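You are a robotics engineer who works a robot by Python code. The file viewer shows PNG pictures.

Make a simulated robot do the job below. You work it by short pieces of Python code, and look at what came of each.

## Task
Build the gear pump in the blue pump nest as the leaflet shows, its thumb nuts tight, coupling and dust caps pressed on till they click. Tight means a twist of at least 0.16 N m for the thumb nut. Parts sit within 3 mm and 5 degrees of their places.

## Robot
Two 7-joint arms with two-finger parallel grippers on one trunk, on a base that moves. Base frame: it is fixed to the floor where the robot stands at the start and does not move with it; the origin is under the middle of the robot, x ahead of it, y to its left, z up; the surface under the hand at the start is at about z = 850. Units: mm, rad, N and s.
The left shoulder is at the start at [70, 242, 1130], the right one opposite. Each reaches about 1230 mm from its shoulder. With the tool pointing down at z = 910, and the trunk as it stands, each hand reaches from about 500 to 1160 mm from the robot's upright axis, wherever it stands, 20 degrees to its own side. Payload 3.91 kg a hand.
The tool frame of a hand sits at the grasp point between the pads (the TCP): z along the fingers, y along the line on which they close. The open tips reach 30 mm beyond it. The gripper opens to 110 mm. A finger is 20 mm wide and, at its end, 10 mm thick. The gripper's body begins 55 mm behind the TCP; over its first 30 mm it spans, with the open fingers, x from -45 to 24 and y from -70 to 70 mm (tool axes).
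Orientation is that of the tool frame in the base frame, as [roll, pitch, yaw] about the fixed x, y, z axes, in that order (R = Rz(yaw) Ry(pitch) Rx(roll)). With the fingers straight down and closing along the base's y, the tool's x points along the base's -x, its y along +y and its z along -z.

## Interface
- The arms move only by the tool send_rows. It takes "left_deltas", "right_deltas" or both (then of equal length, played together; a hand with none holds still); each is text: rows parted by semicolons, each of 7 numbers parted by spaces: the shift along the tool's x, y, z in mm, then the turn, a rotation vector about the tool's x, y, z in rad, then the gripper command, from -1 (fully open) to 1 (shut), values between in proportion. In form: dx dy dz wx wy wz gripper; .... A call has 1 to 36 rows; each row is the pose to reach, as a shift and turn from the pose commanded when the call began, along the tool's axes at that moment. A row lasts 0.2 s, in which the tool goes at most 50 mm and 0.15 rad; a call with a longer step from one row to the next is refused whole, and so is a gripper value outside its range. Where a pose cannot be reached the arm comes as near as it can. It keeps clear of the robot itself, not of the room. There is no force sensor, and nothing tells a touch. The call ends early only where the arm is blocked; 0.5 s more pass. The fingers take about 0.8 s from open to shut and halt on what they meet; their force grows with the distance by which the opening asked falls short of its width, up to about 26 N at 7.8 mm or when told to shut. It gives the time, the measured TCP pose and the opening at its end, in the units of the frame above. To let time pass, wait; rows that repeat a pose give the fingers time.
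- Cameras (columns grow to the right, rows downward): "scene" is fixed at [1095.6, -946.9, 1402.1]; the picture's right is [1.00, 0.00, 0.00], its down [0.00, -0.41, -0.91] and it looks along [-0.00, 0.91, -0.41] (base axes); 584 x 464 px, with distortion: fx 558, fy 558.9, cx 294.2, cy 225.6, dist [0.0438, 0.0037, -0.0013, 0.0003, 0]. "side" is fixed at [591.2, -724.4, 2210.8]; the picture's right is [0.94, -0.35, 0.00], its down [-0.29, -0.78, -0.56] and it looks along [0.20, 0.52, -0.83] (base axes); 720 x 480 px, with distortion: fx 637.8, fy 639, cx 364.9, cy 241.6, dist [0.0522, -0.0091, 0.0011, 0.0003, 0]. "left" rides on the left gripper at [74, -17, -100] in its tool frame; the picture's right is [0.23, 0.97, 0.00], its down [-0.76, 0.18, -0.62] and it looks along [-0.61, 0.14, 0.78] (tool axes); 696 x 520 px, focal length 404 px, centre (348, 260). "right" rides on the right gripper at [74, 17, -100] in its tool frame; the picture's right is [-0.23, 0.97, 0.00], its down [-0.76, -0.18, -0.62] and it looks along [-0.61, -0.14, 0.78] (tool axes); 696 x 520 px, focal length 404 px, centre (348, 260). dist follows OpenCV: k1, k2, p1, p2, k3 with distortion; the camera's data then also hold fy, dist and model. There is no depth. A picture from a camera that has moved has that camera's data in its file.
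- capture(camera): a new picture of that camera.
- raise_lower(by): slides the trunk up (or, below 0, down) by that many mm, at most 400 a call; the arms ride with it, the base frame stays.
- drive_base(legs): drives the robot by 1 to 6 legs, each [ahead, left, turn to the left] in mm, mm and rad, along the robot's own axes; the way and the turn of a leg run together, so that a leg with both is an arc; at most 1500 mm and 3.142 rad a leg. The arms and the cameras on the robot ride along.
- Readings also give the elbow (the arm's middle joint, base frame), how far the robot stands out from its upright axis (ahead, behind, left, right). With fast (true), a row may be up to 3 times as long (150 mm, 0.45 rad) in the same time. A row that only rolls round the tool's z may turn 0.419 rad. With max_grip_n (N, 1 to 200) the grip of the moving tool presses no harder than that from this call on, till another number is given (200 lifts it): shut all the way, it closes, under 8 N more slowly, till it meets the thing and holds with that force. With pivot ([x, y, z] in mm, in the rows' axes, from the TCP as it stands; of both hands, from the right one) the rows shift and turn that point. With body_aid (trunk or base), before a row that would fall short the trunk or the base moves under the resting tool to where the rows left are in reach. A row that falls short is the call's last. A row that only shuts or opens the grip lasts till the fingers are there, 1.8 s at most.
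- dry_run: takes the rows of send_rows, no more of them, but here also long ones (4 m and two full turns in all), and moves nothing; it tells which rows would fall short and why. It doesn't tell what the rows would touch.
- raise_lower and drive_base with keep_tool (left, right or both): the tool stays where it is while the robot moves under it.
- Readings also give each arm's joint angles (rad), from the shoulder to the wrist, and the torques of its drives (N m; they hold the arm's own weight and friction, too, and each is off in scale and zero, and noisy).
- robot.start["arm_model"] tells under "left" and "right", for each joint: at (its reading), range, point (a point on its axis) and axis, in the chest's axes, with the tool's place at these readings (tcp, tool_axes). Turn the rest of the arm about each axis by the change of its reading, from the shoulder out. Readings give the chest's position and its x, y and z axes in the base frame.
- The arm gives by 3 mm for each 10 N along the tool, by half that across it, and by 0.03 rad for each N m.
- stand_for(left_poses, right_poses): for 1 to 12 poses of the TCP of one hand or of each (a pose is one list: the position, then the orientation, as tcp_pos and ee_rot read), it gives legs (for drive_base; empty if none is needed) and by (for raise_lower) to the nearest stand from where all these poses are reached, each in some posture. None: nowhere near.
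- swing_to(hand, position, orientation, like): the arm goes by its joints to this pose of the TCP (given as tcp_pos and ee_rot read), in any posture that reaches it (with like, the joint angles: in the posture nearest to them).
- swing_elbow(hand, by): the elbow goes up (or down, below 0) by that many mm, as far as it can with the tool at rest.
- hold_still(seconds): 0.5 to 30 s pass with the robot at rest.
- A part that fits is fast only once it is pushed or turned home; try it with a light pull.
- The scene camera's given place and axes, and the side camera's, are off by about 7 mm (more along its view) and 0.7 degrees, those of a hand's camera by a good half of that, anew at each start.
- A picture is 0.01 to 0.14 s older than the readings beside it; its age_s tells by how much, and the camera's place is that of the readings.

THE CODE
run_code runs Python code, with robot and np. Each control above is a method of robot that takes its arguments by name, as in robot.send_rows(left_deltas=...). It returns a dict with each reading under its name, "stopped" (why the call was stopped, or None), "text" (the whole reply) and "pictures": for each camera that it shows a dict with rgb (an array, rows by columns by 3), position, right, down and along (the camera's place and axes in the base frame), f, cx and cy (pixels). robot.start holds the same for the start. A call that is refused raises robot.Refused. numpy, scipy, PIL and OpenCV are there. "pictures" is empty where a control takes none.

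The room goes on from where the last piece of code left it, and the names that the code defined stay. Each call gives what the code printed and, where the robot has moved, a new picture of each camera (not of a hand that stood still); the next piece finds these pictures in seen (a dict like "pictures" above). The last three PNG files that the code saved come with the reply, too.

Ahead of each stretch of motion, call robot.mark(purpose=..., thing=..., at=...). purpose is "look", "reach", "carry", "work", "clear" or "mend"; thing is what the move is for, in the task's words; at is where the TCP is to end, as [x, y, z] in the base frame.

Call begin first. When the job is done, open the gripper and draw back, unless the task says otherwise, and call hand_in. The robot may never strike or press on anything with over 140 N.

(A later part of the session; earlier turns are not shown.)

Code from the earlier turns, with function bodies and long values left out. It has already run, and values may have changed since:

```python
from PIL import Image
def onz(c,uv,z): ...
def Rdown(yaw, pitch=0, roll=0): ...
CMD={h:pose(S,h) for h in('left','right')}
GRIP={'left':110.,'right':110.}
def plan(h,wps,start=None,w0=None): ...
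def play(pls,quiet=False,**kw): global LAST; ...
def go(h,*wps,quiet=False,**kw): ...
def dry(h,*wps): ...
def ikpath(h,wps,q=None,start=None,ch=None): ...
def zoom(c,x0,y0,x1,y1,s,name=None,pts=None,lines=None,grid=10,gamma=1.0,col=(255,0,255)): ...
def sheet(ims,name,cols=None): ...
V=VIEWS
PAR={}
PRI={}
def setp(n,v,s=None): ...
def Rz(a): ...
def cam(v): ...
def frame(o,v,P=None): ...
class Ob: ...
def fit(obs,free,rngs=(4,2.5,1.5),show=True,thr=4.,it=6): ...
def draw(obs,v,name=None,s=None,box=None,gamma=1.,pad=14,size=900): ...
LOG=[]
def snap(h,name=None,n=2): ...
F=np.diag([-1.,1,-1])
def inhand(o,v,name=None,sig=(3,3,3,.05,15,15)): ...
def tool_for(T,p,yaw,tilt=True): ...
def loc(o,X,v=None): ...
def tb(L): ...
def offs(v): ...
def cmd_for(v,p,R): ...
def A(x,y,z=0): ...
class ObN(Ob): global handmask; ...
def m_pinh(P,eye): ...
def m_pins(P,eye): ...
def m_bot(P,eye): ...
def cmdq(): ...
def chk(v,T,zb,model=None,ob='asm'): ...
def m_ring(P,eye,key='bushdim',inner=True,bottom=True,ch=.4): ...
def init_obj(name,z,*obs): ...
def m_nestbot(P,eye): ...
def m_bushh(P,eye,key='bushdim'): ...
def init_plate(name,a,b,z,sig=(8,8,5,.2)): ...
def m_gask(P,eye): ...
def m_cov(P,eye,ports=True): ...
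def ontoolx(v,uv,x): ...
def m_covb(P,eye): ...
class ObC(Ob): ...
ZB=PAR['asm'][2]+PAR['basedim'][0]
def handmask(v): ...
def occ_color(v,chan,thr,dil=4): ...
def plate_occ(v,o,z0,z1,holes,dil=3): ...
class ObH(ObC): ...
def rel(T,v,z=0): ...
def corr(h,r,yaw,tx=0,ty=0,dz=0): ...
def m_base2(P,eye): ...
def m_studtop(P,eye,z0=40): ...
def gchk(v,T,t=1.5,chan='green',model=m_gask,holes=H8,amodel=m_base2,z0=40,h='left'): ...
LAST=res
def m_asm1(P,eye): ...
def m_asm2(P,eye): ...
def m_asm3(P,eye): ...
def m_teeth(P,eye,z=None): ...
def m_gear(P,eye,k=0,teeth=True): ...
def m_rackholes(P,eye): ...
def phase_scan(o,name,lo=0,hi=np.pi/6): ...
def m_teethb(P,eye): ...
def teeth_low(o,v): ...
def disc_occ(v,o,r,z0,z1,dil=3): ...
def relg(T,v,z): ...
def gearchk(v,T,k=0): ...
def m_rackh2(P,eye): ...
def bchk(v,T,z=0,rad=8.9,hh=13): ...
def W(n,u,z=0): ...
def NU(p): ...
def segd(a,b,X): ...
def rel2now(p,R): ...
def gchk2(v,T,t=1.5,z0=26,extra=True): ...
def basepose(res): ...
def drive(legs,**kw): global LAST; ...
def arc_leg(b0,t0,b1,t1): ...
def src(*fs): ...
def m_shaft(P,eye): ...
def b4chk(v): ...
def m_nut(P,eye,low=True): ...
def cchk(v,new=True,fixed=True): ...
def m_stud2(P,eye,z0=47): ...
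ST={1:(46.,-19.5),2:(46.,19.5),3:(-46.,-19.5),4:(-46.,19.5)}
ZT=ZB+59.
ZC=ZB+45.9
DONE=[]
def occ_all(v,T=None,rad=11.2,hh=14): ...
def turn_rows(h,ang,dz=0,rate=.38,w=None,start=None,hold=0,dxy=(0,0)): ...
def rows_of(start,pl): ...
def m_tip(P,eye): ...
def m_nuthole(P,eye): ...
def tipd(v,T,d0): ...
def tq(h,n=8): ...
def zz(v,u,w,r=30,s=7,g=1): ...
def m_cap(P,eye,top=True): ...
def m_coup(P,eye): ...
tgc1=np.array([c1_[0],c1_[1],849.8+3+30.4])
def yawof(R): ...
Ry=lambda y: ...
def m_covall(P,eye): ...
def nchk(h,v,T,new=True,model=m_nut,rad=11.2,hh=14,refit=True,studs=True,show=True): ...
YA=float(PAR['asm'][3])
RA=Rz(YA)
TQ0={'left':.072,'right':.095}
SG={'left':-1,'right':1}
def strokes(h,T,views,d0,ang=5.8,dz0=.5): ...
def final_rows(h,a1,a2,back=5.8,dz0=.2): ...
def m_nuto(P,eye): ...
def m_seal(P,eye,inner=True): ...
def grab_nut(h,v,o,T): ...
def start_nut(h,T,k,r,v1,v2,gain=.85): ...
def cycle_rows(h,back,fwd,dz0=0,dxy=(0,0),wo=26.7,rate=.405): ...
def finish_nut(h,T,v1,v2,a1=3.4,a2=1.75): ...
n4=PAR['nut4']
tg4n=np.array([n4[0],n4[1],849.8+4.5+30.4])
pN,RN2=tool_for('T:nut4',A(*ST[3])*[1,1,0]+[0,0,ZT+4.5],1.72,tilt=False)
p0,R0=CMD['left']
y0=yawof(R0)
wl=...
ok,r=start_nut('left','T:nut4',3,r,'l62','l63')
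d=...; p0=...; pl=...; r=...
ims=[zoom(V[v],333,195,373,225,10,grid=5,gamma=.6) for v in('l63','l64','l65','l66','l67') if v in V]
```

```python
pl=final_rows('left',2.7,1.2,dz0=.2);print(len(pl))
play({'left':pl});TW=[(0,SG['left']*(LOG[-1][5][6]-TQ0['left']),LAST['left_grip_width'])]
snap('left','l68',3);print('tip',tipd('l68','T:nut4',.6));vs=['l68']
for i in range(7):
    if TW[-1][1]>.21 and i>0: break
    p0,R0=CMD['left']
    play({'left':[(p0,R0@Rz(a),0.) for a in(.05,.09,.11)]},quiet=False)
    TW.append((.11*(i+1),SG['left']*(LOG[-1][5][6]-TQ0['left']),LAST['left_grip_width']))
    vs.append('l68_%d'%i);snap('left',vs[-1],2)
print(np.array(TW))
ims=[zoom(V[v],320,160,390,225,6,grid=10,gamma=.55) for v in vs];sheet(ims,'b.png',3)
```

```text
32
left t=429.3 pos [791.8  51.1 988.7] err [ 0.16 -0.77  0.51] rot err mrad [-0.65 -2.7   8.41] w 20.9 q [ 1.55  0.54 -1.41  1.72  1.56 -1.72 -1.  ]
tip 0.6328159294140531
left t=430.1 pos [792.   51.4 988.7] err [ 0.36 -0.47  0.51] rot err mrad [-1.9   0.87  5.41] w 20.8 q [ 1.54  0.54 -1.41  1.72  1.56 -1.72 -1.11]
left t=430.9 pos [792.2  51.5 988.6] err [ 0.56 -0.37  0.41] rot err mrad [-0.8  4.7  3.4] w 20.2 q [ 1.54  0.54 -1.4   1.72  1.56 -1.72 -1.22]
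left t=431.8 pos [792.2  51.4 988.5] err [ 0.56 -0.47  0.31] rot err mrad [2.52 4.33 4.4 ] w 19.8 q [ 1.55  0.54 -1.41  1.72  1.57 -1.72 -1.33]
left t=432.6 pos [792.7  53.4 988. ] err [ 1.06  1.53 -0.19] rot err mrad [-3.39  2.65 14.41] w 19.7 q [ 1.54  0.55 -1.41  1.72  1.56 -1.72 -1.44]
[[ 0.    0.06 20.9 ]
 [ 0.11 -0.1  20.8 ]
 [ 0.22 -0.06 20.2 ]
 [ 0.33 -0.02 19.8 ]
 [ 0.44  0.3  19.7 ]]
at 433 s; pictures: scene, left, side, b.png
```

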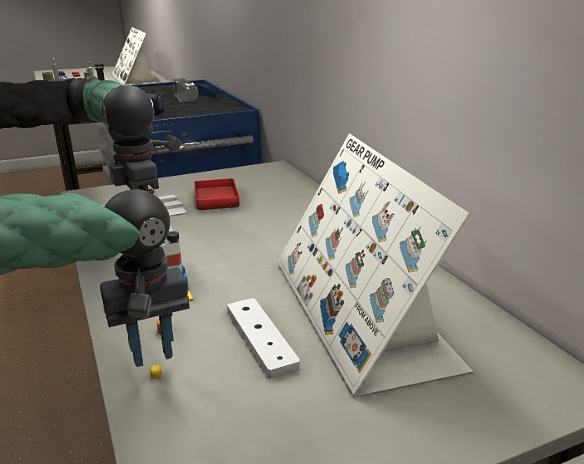

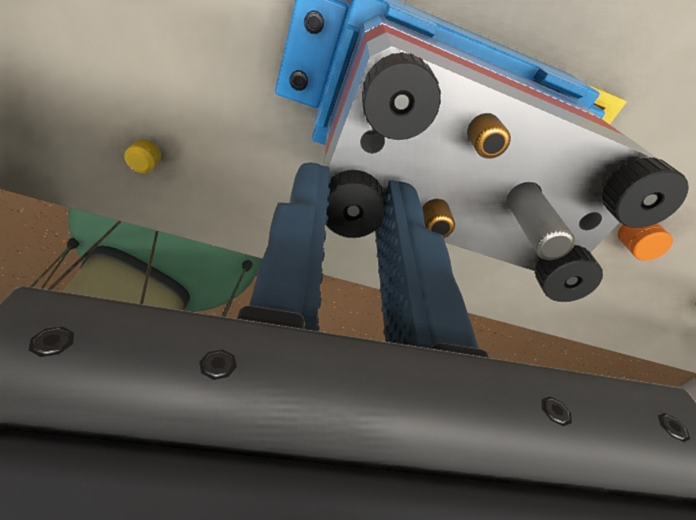

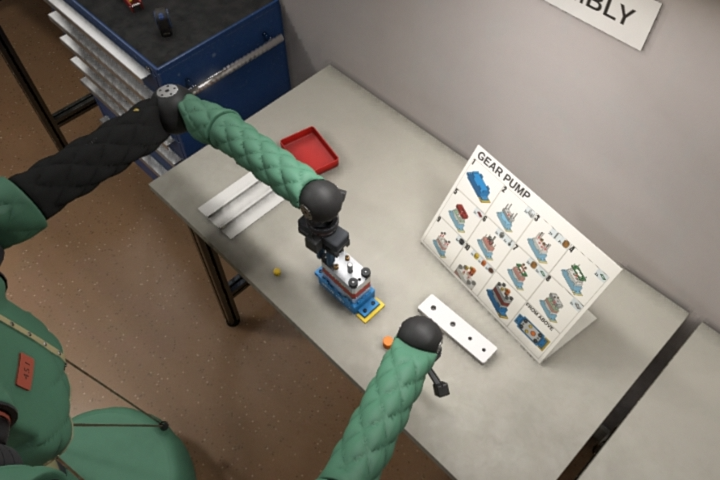

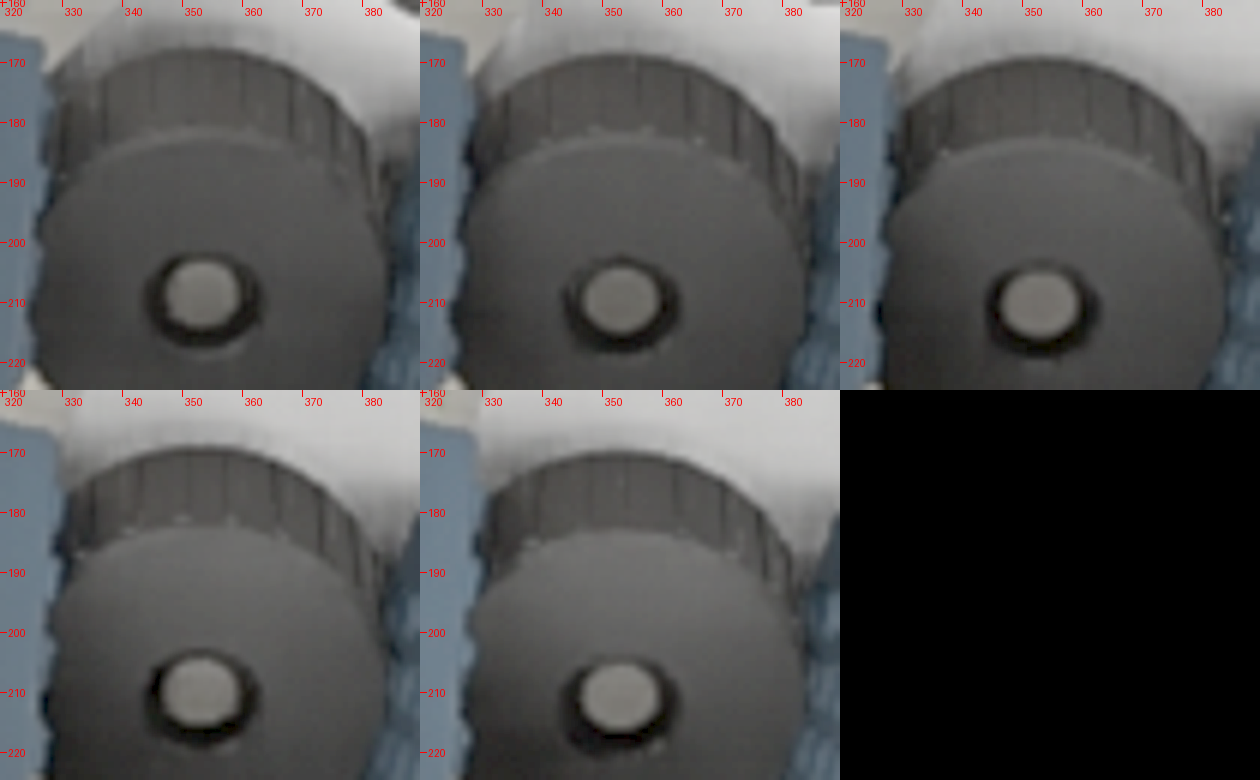

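```python
DONE.append((-46,-19.5,11.2,46,60.5))
s_=PAR['seal'];tgs=np.array([s_[0],s_[1],849.8+1.3+30.4])
p0,R0=CMD['left'];y0=yawof(R0);print(y0)
wl=[dict(p=p0+[0,0,16],v=14),dict(p=p0+[-6,14,30],R=Ry(y0+.1),v=22,a=.145),dict(p=p0+[-34,130,26],R=Ry(y0+.45),v=38,a=.145),dict(p=tgs+[8,-34,76],R=Ry(YA-.2),w=38,v=42,a=.145),dict(p=tgs+[0,0,26],R=Ry(YA),v=22,a=.145,hold=2)]
pl=[(p0,R0,26.7)]+plan('left',wl,w0=26.7);print(len(pl),ikpath('left',wl))
wr=cmd_for('r70',tgc1,CMD['right'][1]);wr.update(v=8,hold=1,R=CMD['right'][1]);pr=plan('right',[wr])
pr=[(CMD['right'][0],CMD['right'][1],GRIP['right'])]*(len(pl)-len(pr))+pr
d=robot.dry_run(left_deltas=rows_of(CMD['left'],pl),right_deltas=rows_of(CMD['right'],pr));print(d['text'])
if 'short' not in d['text']:
    robot.mark(purpose="reach",thing="seal",at=[float(x) for x in tgs])
    res=play({'left':pl,'right':pr})
    snap('left','l69',3);snap('right','r71',3)
    setp('seal',PAR['seal'].copy(),[3,3,1e-6,1e-6]);setp('sealdim',[11,6.4,6.3],[.5,.5,1])
    e=[Ob('l69','seal',m_seal)];fit(e,['seal','sealdim'],rngs=(10,5,2,1.5));draw(e,'l69','a.png',gamma=.7,size=450);print(offs('l69')[0])
    e=[Ob('r71','cap1',m_cap)];fit(e,['v_r71'],rngs=(5,2,1.5));inhand('cap1','r71',name='T:cap1');print(PAR['T:cap1'])
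```

```text
-2.620000000000001
20 [ 1.41  1.3  -1.42  1.89  1.53 -1.57 -0.58]
every row is in reach
left t=437.9 pos [686.1 508.4 905.8] err [-0.95 -0.36 -1.7 ] rot err mrad [-5.37  4.86  1.17] w 37.6 q [ 1.39  1.31 -1.39  1.92  1.53 -1.58 -0.56]
right t=437.9 pos [ 879.5 -265.4  882.3] err [ 0.6   0.03 -0.93] rot err mrad [-3.73  3.35 -2.48] w 31.7 q [ 1.78  0.73 -1.97  1.54 -1.41  1.32  1.91]
seal [687.217, 509.573, 849.8, 0.0] +- [0.11, 0.13, 0.0, 0.0]
sealdim [11.077, 6.486, 6.965] +- [0.1, 0.08, 0.42]
l69/seal n44 0.12
[-0.47 -0.18 -0.85]
v_r71 [-0.326, 1.235, 0.51, 0.234, 0.086, -0.009] +- [0.09, 0.25, 0.49, 1.49, 1.49, 1.5]
r71/cap1 n43 0.37
[ -1.     1.24 -33.48  -2.    -2.28  -0.75]
at 438 s; pictures: scene, right, left, side, a.png
```

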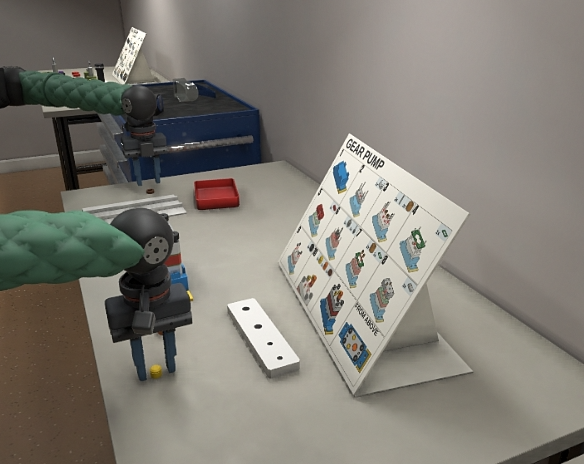

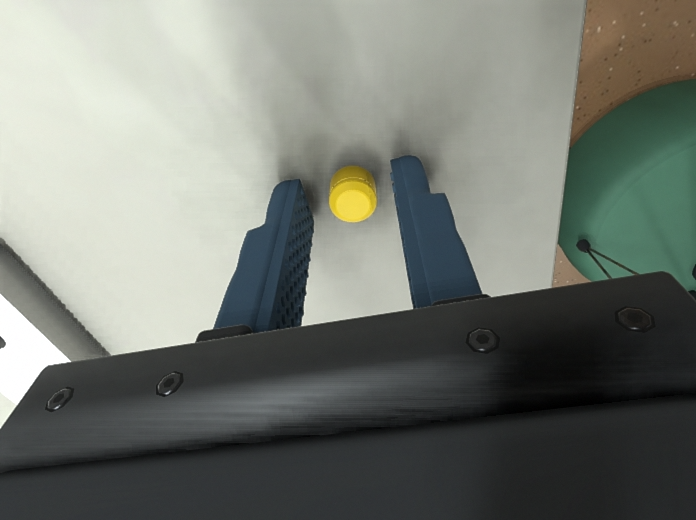

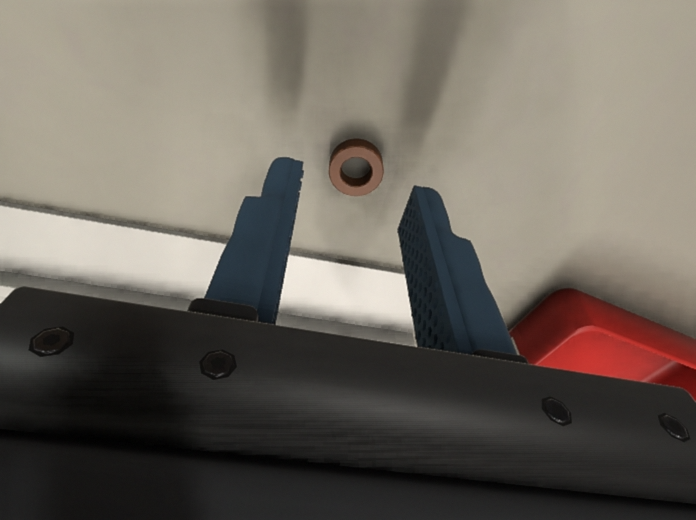

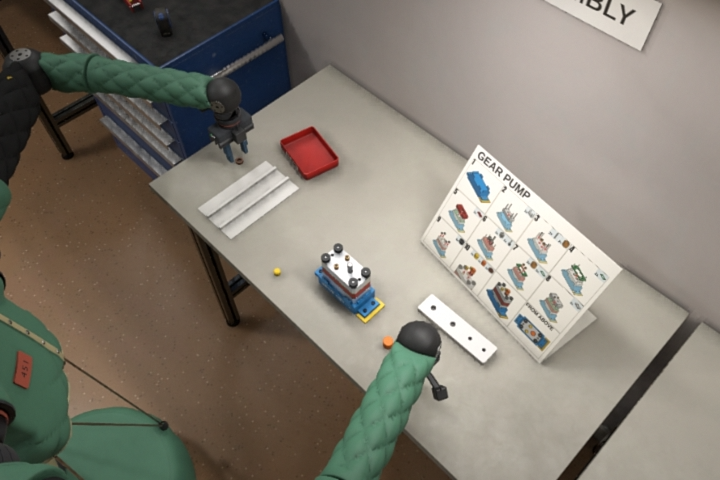

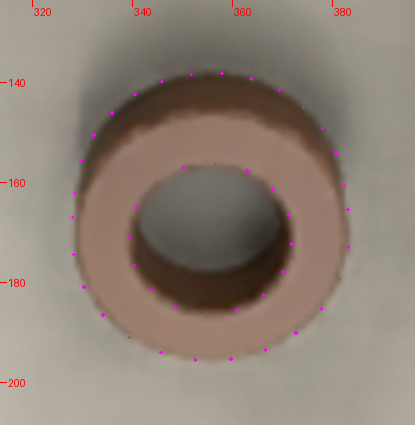

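```python
s_=PAR['seal'];tgs=np.array([s_[0],s_[1],849.8+1.5+30.4])
wl=cmd_for('l69',tgs,CMD['left'][1]);wl.update(v=10,hold=1,R=CMD['left'][1]);wl['p'][2]-=.4
pR,RR=CMD['right'];wr=dict(p=pR+RR@F@[-.7,.9,0],n=2)
res=play({'left':plan('left',[wl]),'right':plan('right',[wr])})
res=play({'left':plan('left',[dict(w=0,hold=1)]),'right':plan('right',[dict(w=0,hold=1)])})
snap('left','l70',3);snap('right','r72',3)
setp('T:seal',[0,0,-31.9,0,0,-2],[1.5,1,.4,1e-4,5,5]);fit([Ob('l70','T:seal',m_seal)],['T:seal'],rngs=(4,3,1.5));setp('T:seal',PAR['T:seal'].copy(),[.3,.3,.3,1e-4,10,10])
setp('T:cap1',[0,0,-33.3,0,0,-2],[1.5,1,.4,1e-4,5,5]);fit([Ob('r72','T:cap1',m_cap)],['T:cap1'],rngs=(4,3,1.5));setp('T:cap1',PAR['T:cap1'].copy(),[.3,.3,.3,1e-4,10,10])
draw([Ob('l70','T:seal',m_seal)],'l70','a.png',size=400);draw([Ob('r72','T:cap1',m_cap)],'r72','b.png',size=400);sheet([Image.open('a.png'),Image.open('b.png')],'a.png')
def CV(x,y): 
    p,R=frame('c1',None);return (p+R@[x,y,0])*[1,1,0]
pN,RN2=tool_for('T:seal',CV(15.3,0)+[0,0,ZB+76.3+4.5],YA,tilt=False)
p0,R0=CMD['left']
wl=[dict(p=p0+[0,0,14],v=12),dict(p=p0+[10,-34,85],v=32),dict(p=pN+RA@[-90,6,14],R=RN2,v=42),dict(p=pN+RA@[-10,0,7],v=28),dict(p=pN,v=10,hold=3)]
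d=dry('left',*wl)
if 'short' not in d['text'] and 18<LAST['left_grip_width']<23:
    robot.mark(purpose="carry",thing="seal",at=[float(pN[0]),float(pN[1]),float(ZC+31.9)])
    res=go('left',*wl);cmdq()
    e,r=nchk('left','l71','T:seal',model=m_seal,hh=7,studs=False);draw(e,'l71','b.png')
```

```text
left t=439.0 pos [687.6 510.  882. ] err [-0.09  0.25 -0.15] rot err mrad [-5.37  4.86  1.17] w 37.6 q [ 1.36  1.31 -1.4   1.91  1.5  -1.55 -0.57]
right t=439.0 pos [ 879.1 -266.5  883.2] err [ 0.73 -0.06 -0.03] rot err mrad [-3.73  3.35 -2.48] w 31.7 q [ 1.78  0.73 -1.97  1.54 -1.41  1.32  1.91]
left t=440.0 pos [687.6 509.8 882.1] err [-0.09  0.05 -0.05] rot err mrad [-7.08  6.3   1.16] w 21.1 q [ 1.36  1.31 -1.4   1.91  1.51 -1.55 -0.57]
right t=440.0 pos [ 879.2 -266.6  882.8] err [ 0.83 -0.16 -0.43] rot err mrad [-4.56  5.17 -2.48] w 16.1 q [ 1.78  0.73 -1.97  1.54 -1.41  1.32  1.91]
T:seal [0.06, -0.126, -31.628, -0.0, 0.408, -2.838] +- [0.2, 0.11, 0.35, 0.0, 4.95, 4.87]
l70/T:seal n30 0.23
T:cap1 [-0.096, -0.064, -33.269, 0.0, -0.126, -1.433] +- [0.22, 0.18, 0.39, 0.0, 4.91, 4.74]
r72/T:cap1 n21 0.41
every row is in reach
left t=445.2 pos [ 833.6    3.9 1020. ] err [-0.44 -0.39  0.26] rot err mrad [-2.59 -1.57  1.18] w 21.1 q [ 1.58  0.43 -1.4   1.57  1.57 -1.74 -0.03]
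torques [48.68 -4.17 21.9  -2.86  0.15  0.54  0.11] [53.95  0.19 20.43 -0.38  0.25 -0.3   0.06]
T:seal [  0.04  -0.13 -31.69  -0.    -0.9    0.25]
v_l71 [-0.002, 0.065, 0.427, -0.273, -0.209, -0.544] +- [0.12, 0.12, 0.23, 1.44, 1.45, 1.27]
l71/c1 n79 0.24
l71 T:seal in asm [15.11  0.31 81.36] tilt [-1.59  0.61] off [-0.22 -0.13  0.56]
at 445 s; pictures: scene, right, left, side, a.png, b.png
```

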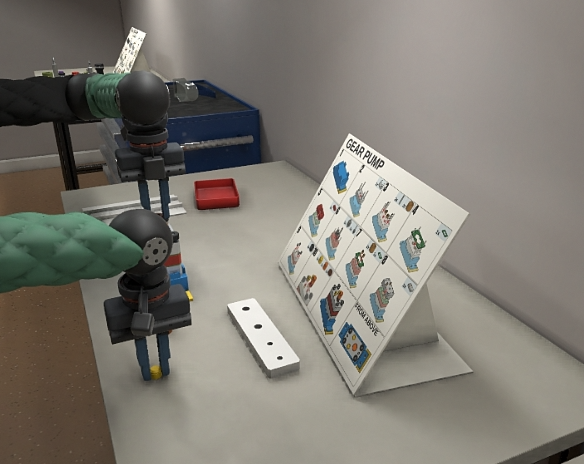

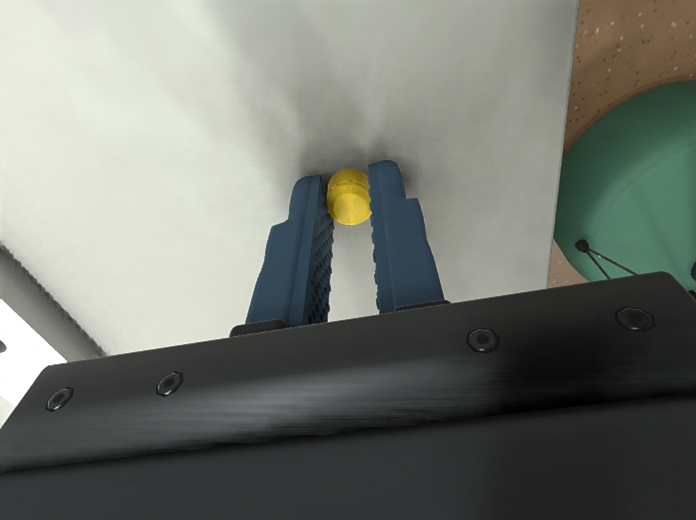

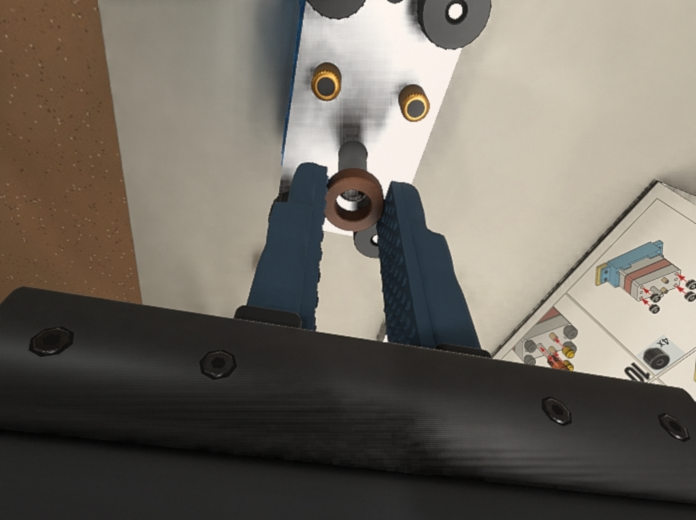

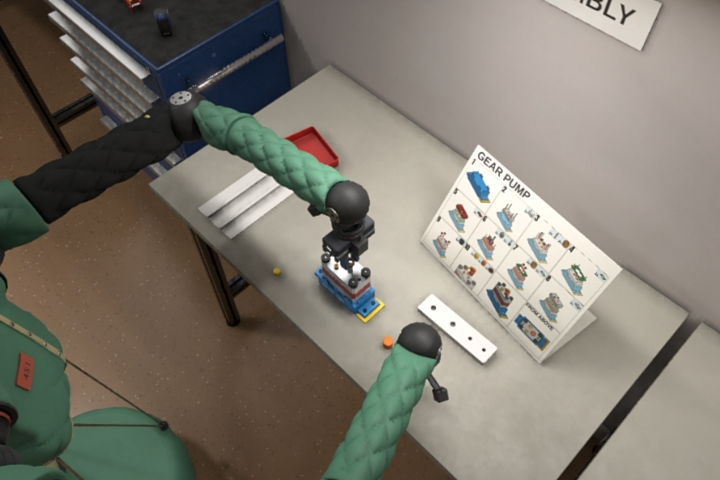

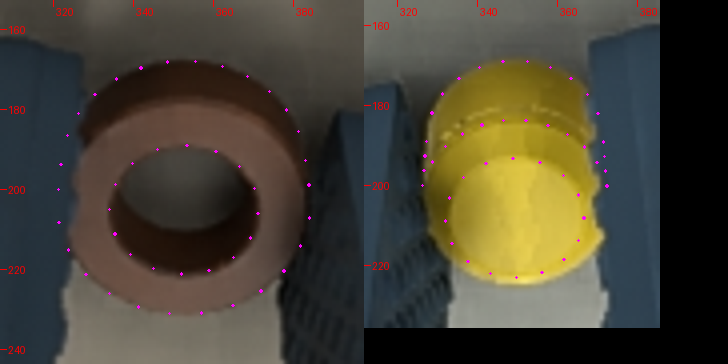

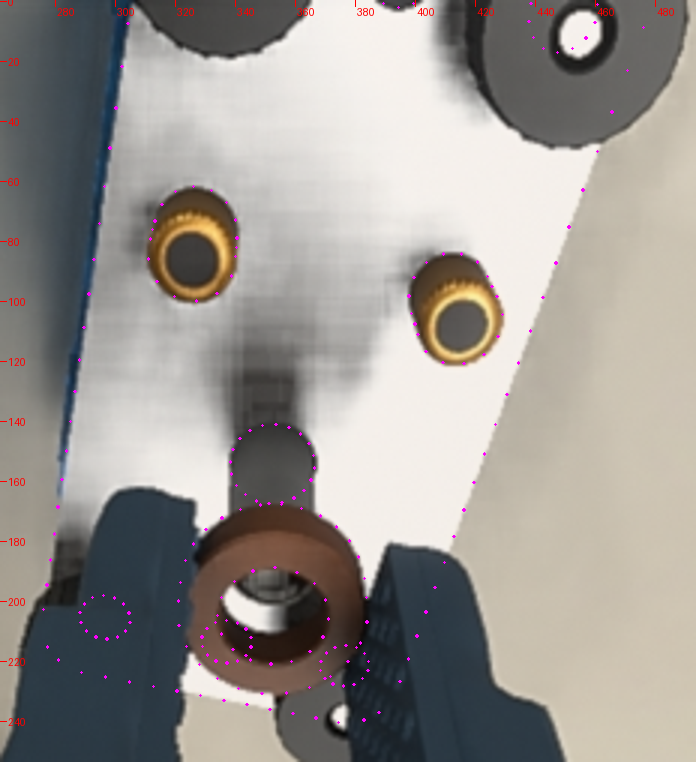

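```python
p0,R0=CMD['left'];t0=LOG[-1][5][0]
res=go('left',dict(p=p0+RA@[0,.1,72.5-r[2]],v=3,hold=1));cmdq()
e,r=nchk('left','l72','T:seal',model=m_seal,hh=7,studs=False,refit=False)
if r[2]<73.8 and LOG[-1][5][0]>t0-2:
    p0,R0=CMD['left'];d=np.array([15.05-r[0],.45-r[1],0])*.6
    pa=p0+RA@d+[0,0,50-r[2]]
    res=go('left',dict(p=pa,v=7),dict(p=pa+[0,0,-4.8],v=2.5,hold=1));cmdq()
    e,r=nchk('left','l73','T:seal',model=m_seal,hh=7,studs=False,refit=False);draw(e,'l73','b.png',gamma=.7)
```

```text
left t=446.6 pos [ 834.2    4.6 1010.6] err [ 0.07  0.27 -0.28] rot err mrad [-3.39  0.27  1.18] w 21.1 q [ 1.57  0.43 -1.41  1.57  1.57 -1.73 -0.03]
torques [53.95  0.19 20.43 -0.38  0.25 -0.3   0.06] [54.38  1.33 20.48  0.47  0.08 -0.11  0.08]
v_l72 [-0.341, -0.098, 0.029, -0.477, -0.021, -0.504] +- [0.11, 0.1, 0.2, 1.41, 1.45, 1.27]
l72/c1 n79 0.25
l72 T:seal in asm [14.92  0.36 71.83] tilt [-1.7   1.86] off [-0.31  0.04 -0.11]
left t=448.3 pos [834.7   4.3 986.5] err [0.49 0.02 2.25] rot err mrad [-3.39  0.27  1.18] w 21.1 q [ 1.55  0.43 -1.42  1.57  1.54 -1.71 -0.03]
torques [54.38  1.33 20.48  0.47  0.08 -0.11  0.08] [53.13  1.42 20.03 -0.3  -0.04 -0.21  0.09]
v_l73 [0.008, 0.28, 0.515, -0.15, -0.422, -0.238] +- [0.08, 0.08, 0.16, 1.37, 1.45, 1.17]
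l73/c1 n74 0.28
l73 T:seal in asm [14.98  1.05 46.95] tilt [-1.56  1.37] off [0.25 0.29 1.64]
at 448 s; pictures: scene, left, side, b.png
```

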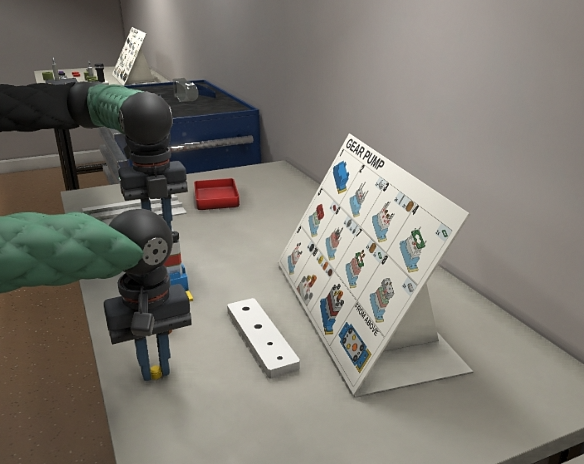

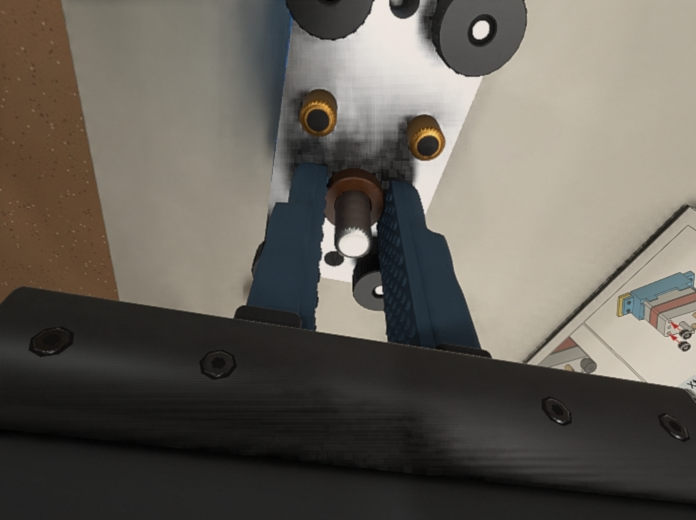

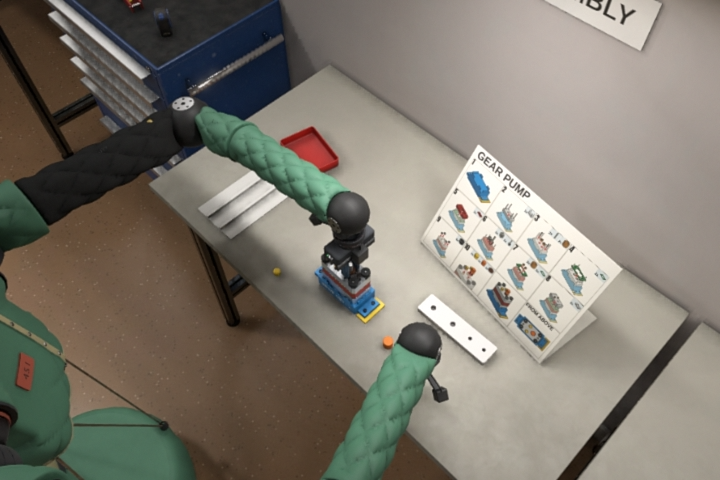

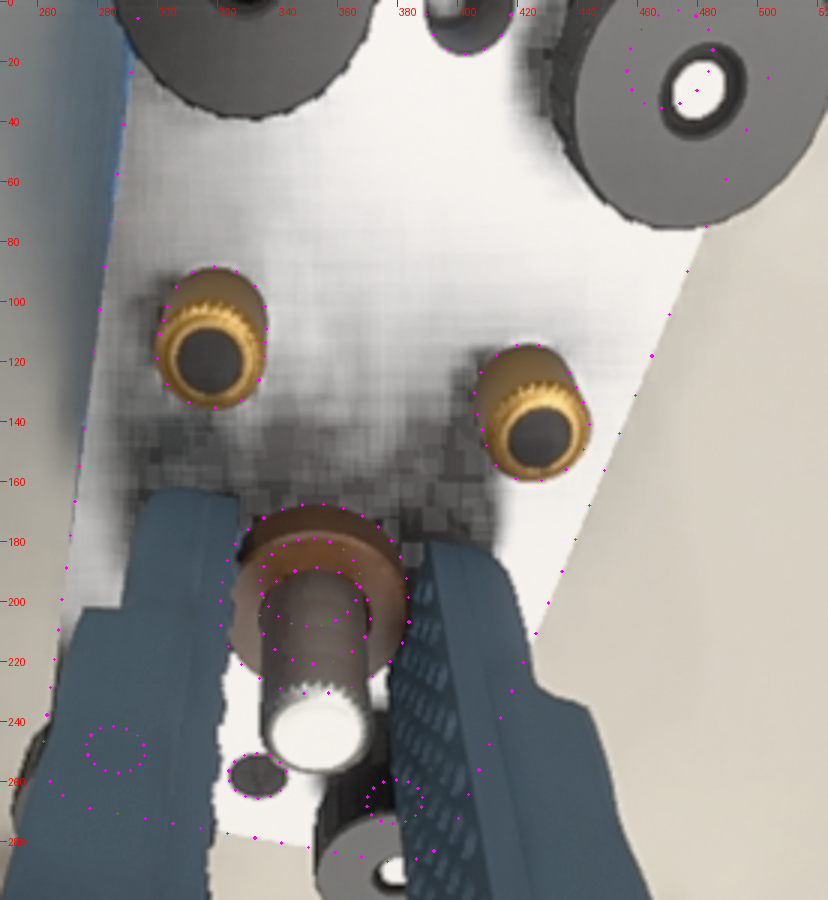

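```python
DONE.append((15.1,.6,11.3,46,53.5));DONE.append((15.1,.6,6.1,46,77))
PX,PY=PAR['covdim'][3:5];HP=PAR['covdim'][6];ZCV=PAR['c1'][2];print(PX,PY,HP,ZCV-ZB)
c2=PAR['cap2'];tgc2=np.array([c2[0],c2[1],849.8+3+30.4])
p0,R0=CMD['left']
wl=[dict(p=p0+[0,0,16],v=14),dict(p=p0+[0,0,42],v=22),dict(p=p0+[-70,62,44],v=36),dict(p=tgc2+[12,-8,84],w=32,v=38),dict(p=tgc2+[0,0,28],R=Ry(YA),v=20,hold=2)]
pl=[(p0,R0,28.)]+plan('left',wl,w0=28.)
RY2=Rdown(YA-np.pi)
pC,_=tool_for('T:cap1',CV(PX,-PY)+[0,0,ZCV+HP+4],YA-np.pi,tilt=False)
p1,R1=CMD['right']
wr=[dict(p=p1+[0,0,14],v=12),dict(p=p1+[-10,30,90],v=30),dict(p=pC+RA@[70,-30,30],R=RY2,v=36),dict(p=pC+RA@[4,-3,24],v=28),dict(p=pC,v=11,hold=2)]
pr=[(p1,R1,0.)]*6+plan('right',wr)
n=max(len(pl),len(pr));pl+=[pl[-1]]*(n-len(pl));pr+=[pr[-1]]*(n-len(pr))
d=robot.dry_run(left_deltas=rows_of(CMD['left'],pl),right_deltas=rows_of(CMD['right'],pr));print(n,d['text'])
print('gap',[round(float(np.linalg.norm((a[0]-b[0])[:2]))) for a,b in zip(pl,pr)])
if 'short' not in d['text']:
    robot.mark(purpose="clear",thing="seal",at=[float(x) for x in tgc2+[0,0,28]])
    robot.mark(purpose="carry",thing="dust cap",at=[float(pC[0]),float(pC[1]),float(ZCV+35)])
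    res=play({'left':pl,'right':pr});cmdq()
    e,r=nchk('right','r73','T:cap1',model=m_cap,rad=8.5,hh=14.3,studs=False);draw(e,'r73','b.png',gamma=.8)
    snap('left','l74',3);e=[Ob('l74','cap2',m_cap)];fit(e,['v_l74'],rngs=(8,4,2,1.5));print(offs('l74')[0])
    print('port in asm',loc('asm',CV(PX,-PY)))
```

```text
-13.036296701557758 16.973330828219993 11.361716613921102 46.073740624778225
24 every row is in reach
gap [274, 274, 274, 274, 292, 320, 349, 372, 384, 398, 386, 356, 326, 294, 261, 228, 202, 180, 161, 160, 160, 159, 159, 159]
left t=454.2 pos [682.  121.7 912.5] err [ 0.24 -0.23  1.3 ] rot err mrad [-5.9   3.54  3.17] w 32.1 q [ 1.45  0.75 -1.44  2.04  1.5  -1.65  0.11]
right t=454.2 pos [ 805.9   24.  1001.1] err [-1.22  0.36 -0.92] rot err mrad [-1.6  -1.34 -0.23] w 16.1 q [ 1.9   0.4  -1.86  1.62 -1.29  1.4   2.32]
torques [44.41  3.21 19.79  0.35  0.15 -0.25  0.11] [50.03  0.53 21.92 -4.53  0.16  0.45  0.06]
T:cap1 [ -0.17   0.03 -33.32   0.     0.2   -1.12]
v_r73 [0.677, -0.13, 0.733, 0.206, -0.3, -0.499] +- [0.09, 0.13, 0.23, 1.46, 1.45, 1.21]
r73/c1 n57 0.19
r73 T:cap1 in asm [-13.29 -16.27  61.73] tilt [ 0.19 -0.45] off [0.07 0.05 0.27]
v_l74 [-0.629, -0.077, 0.035, -0.108, 0.144, 0.001] +- [0.17, 0.2, 0.5, 1.48, 1.48, 1.5]
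l74/cap2 n40 0.24
[-0.51 -0.19  0.69]
port in asm [ -13.38  -16.28 -883.76]
at 454 s; pictures: scene, right, left, side, b.png
```

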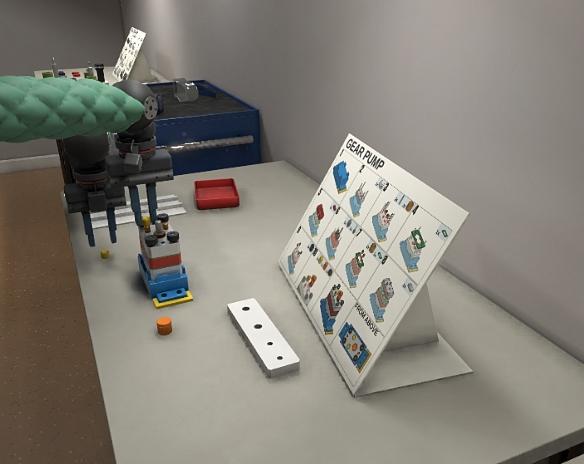

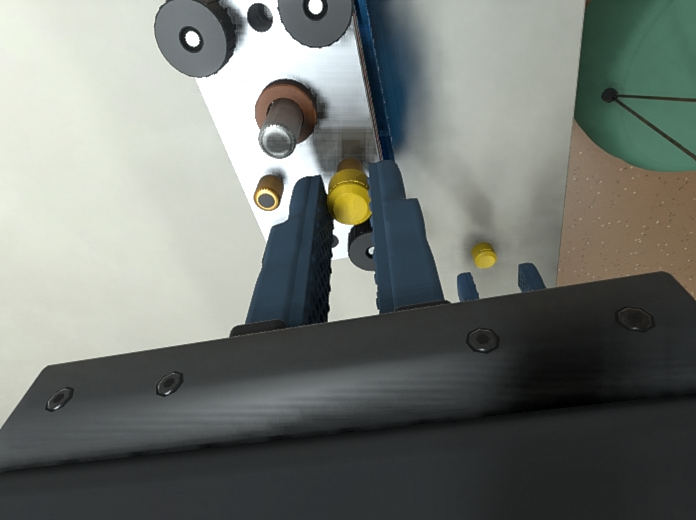

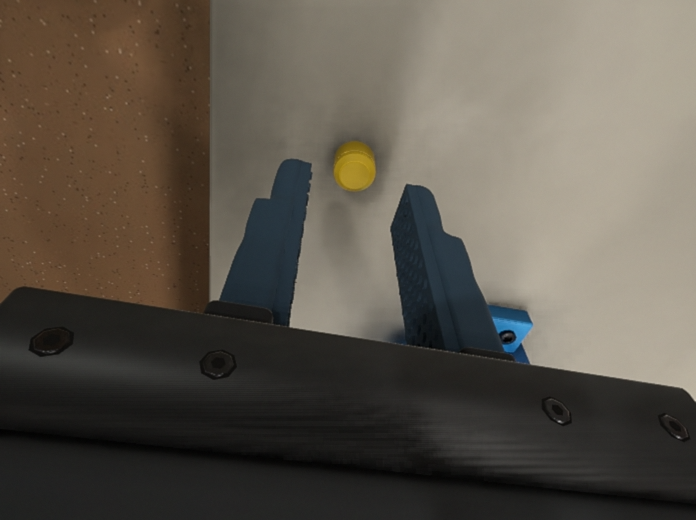

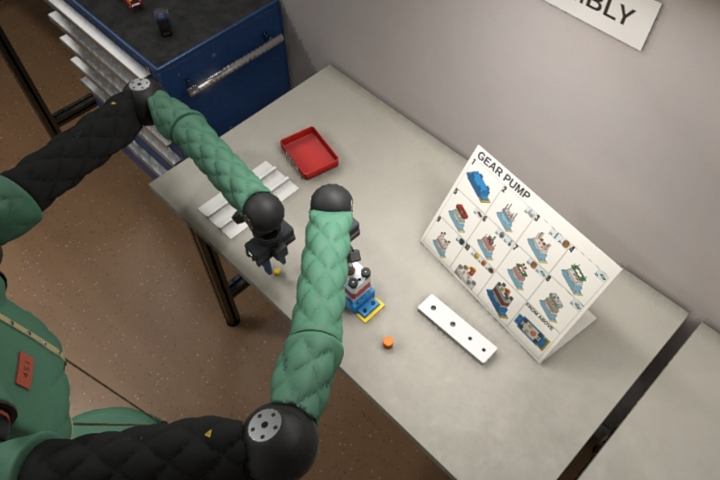

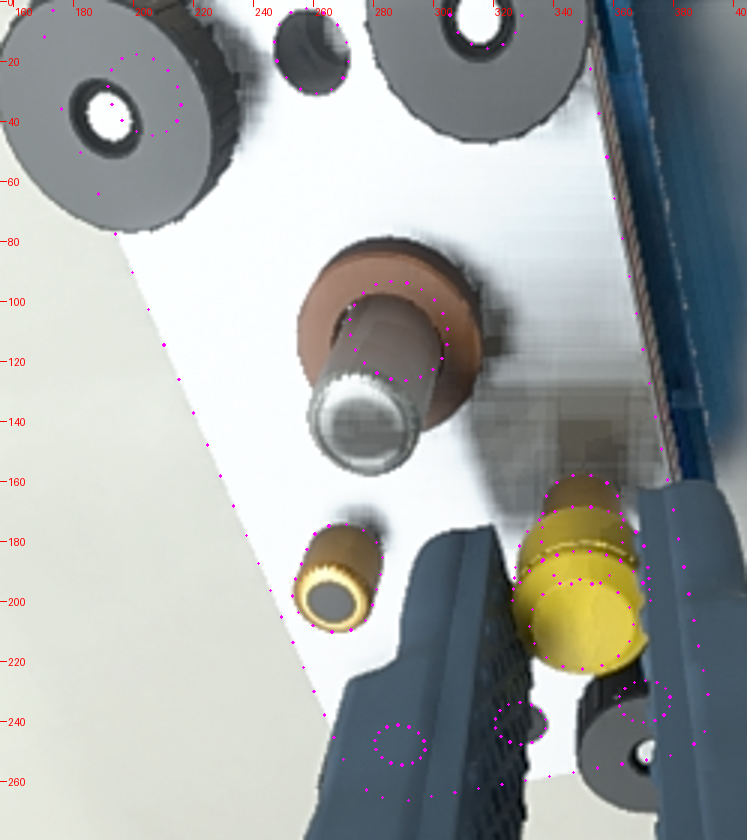

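```python
def capchk(h,v,T,t0,model=m_cap,rad=8.5,hh=14.3):
    PRI[T]=(PAR[T].copy(),np.array([.25,.3,1.,1e-4,8,8]))
    e,r=nchk(h,v,T,model=model,rad=rad,hh=hh,studs=False,show=False)
    print('   push by torque %.1f N, by give %.1f N'%((t0-LOG[-1][5][0])/.75,offs(v)[0][2]/.3));return e,r
p0,R0=CMD['right'];T0=LOG[-1][5][0]
res=go('right',dict(p=p0+[0,0,53.5-r[2]],v=2.5,hold=1));cmdq()
e,r=capchk('right','r74','T:cap1',T0)
if r[2]<54.8:
    p0,R0=CMD['right']
    robot.mark(purpose="work",thing="dust cap",at=[float(p0[0]),float(p0[1]),float(ZCV+35.5)])
    res=go('right',dict(p=p0+[0,0,-6],v=2,hold=1));cmdq()
    e,r=capchk('right','r75','T:cap1',T0)
draw(e,'r75' if 'r75' in V else 'r74','b.png',gamma=.8,box=(240,90,420,260),s=5)
```

```text
right t=455.5 pos [807.6  23.2 993.1] err [ 0.48 -0.44 -0.69] rot err mrad [-3.44 -2.13 -0.23] w 16.1 q [ 1.89  0.4  -1.87  1.62 -1.29  1.39  2.33]
torques [50.03  0.53 21.92 -4.53  0.16  0.45  0.06] [49.99 -0.13 22.1  -4.45  0.28  0.45  0.06]
T:cap1 [ -0.2    0.05 -33.31   0.     0.64   0.15]
r74 T:cap1 in asm [-13.31 -16.23  53.28] tilt [-1.98  0.19] off [0.1  0.14 0.05]
   push by torque 0.1 N, by give 0.2 N
right t=456.8 pos [807.  23. 990.] err [-0.12 -0.64  2.21] rot err mrad [-2.64 -3.97 -0.22] w 16.1 q [ 1.89  0.4  -1.87  1.62 -1.3   1.39  2.33]
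torques [49.99 -0.13 22.1  -4.45  0.28  0.45  0.06] [44.33 -1.99 18.47 -3.58  0.2   0.21  0.02]
T:cap1 [ -0.23   0.05 -33.28   0.     0.43   1.37]
r75 T:cap1 in asm [-13.31 -15.97  49.84] tilt [-3.3  -1.42] off [0.29 0.27 2.58]
   push by torque 7.6 N, by give 8.6 N
at 457 s; pictures: scene, right, side, b.png
```

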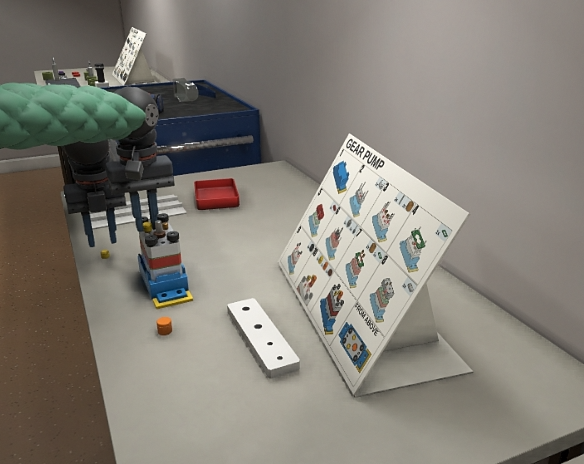

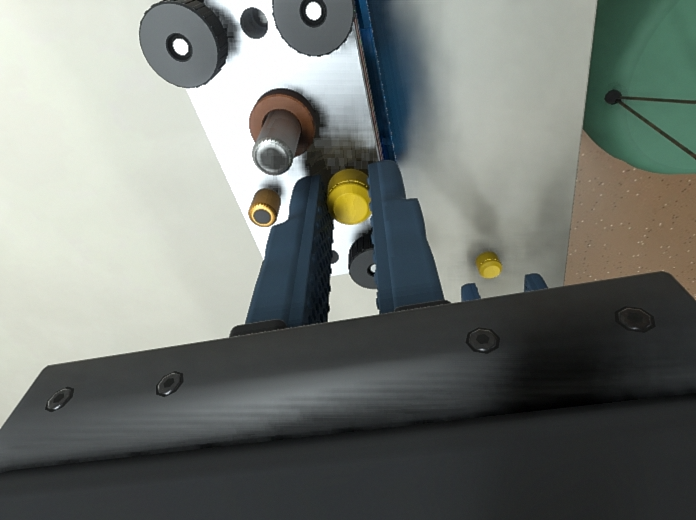

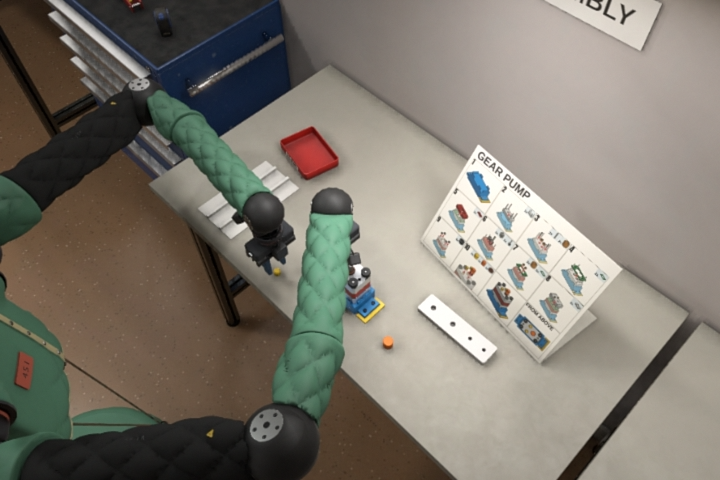

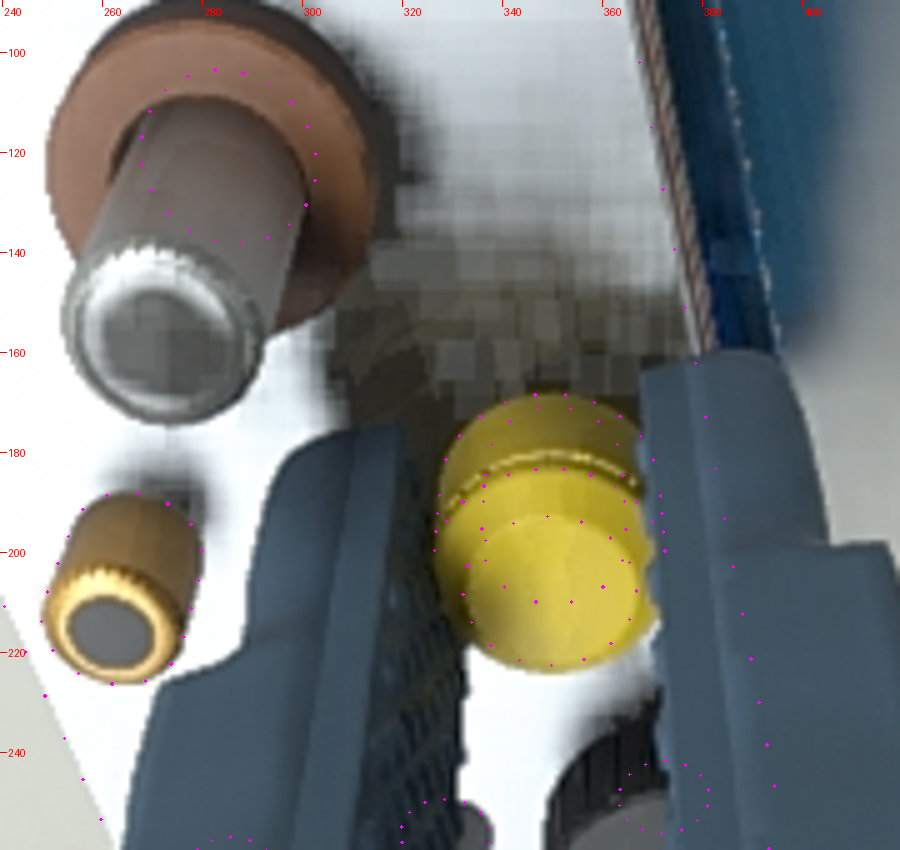

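```python
p0,R0=CMD['right']
res=go('right',dict(p=p0+[0,0,-3],v=1.5,hold=1));cmdq()
e,r=capchk('right','r76','T:cap1',T0)
draw(e,'r76','b.png',gamma=.8,box=(240,90,420,260),s=5)
```

```text
right t=457.7 pos [807.2  23.3 988.2] err [ 0.08 -0.34  3.41] rot err mrad [-1.6  -1.34 -0.23] w 16.1 q [ 1.88  0.4  -1.87  1.62 -1.3   1.39  2.33]
torques [44.33 -1.99 18.47 -3.58  0.2   0.21  0.02] [41.89 -2.64 17.19 -3.1   0.18  0.17  0.06]
T:cap1 [ -0.25   0.03 -33.38   0.     0.79   3.09]
r76 T:cap1 in asm [-13.01 -16.09  48.24] tilt [-3.99 -0.29] off [ 0.31 -0.07  4.07]
   push by torque 10.9 N, by give 13.6 N
at 458 s; pictures: scene, side, b.png
```

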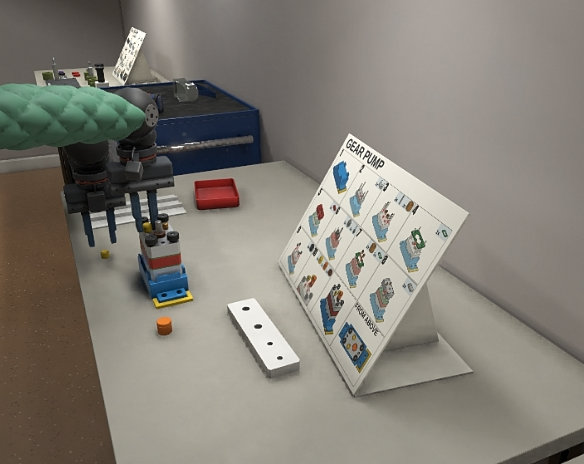

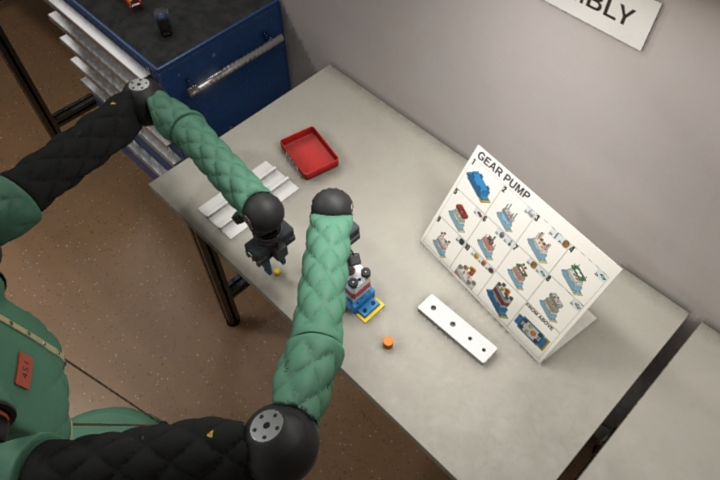

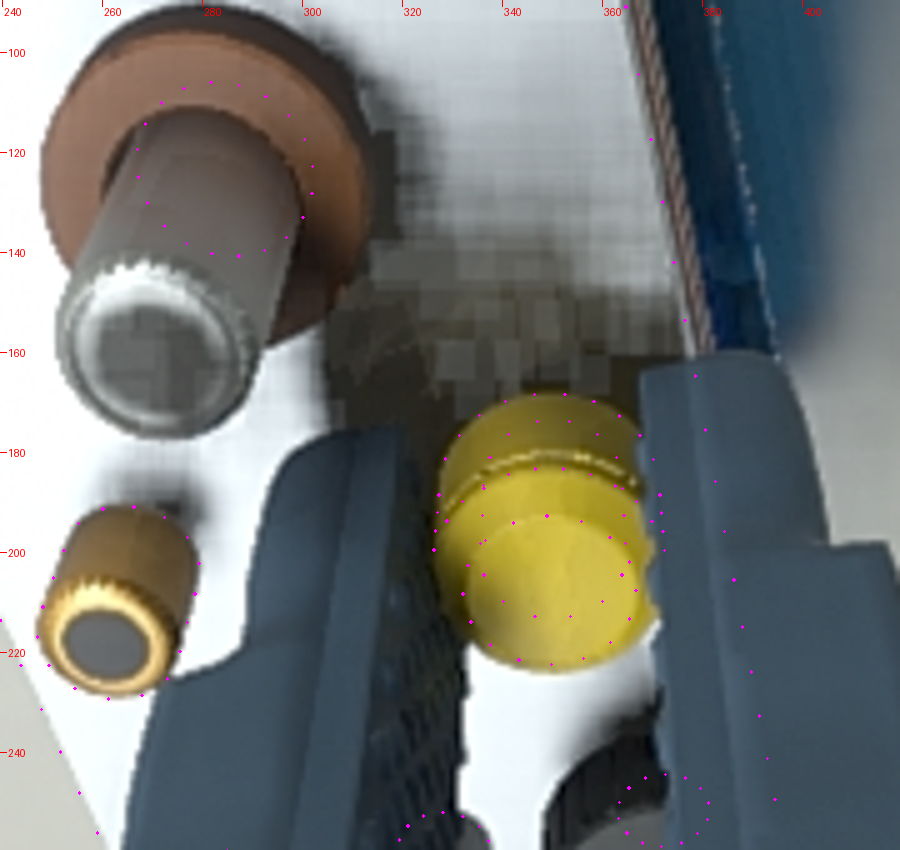

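```python
p0,R0=CMD['right']
res=go('right',dict(p=p0+[0,0,-2.5],v=1.5,hold=1));cmdq()
e,r=capchk('right','r77','T:cap1',T0)
draw(e,'r77','b.png',gamma=.8,box=(240,90,420,260),s=5)
```

```text
right t=458.6 pos [807.2  23.3 988. ] err [ 0.08 -0.34  5.71] rot err mrad [-3.44 -2.13 -0.23] w 16.1 q [ 1.88  0.39 -1.87  1.62 -1.3   1.39  2.32]
torques [41.89 -2.64 17.19 -3.1   0.18  0.17  0.06] [37.9  -4.09 14.58 -2.54  0.14 -0.38  0.12]
T:cap1 [ -0.26   0.06 -33.15   0.     1.15   4.47]
r77 T:cap1 in asm [-13.04 -15.68  46.07] tilt [-6.58  0.32] off [0.68 0.17 4.17]
   push by torque 16.2 N, by give 13.9 N
at 459 s; pictures: scene, side, b.png
```

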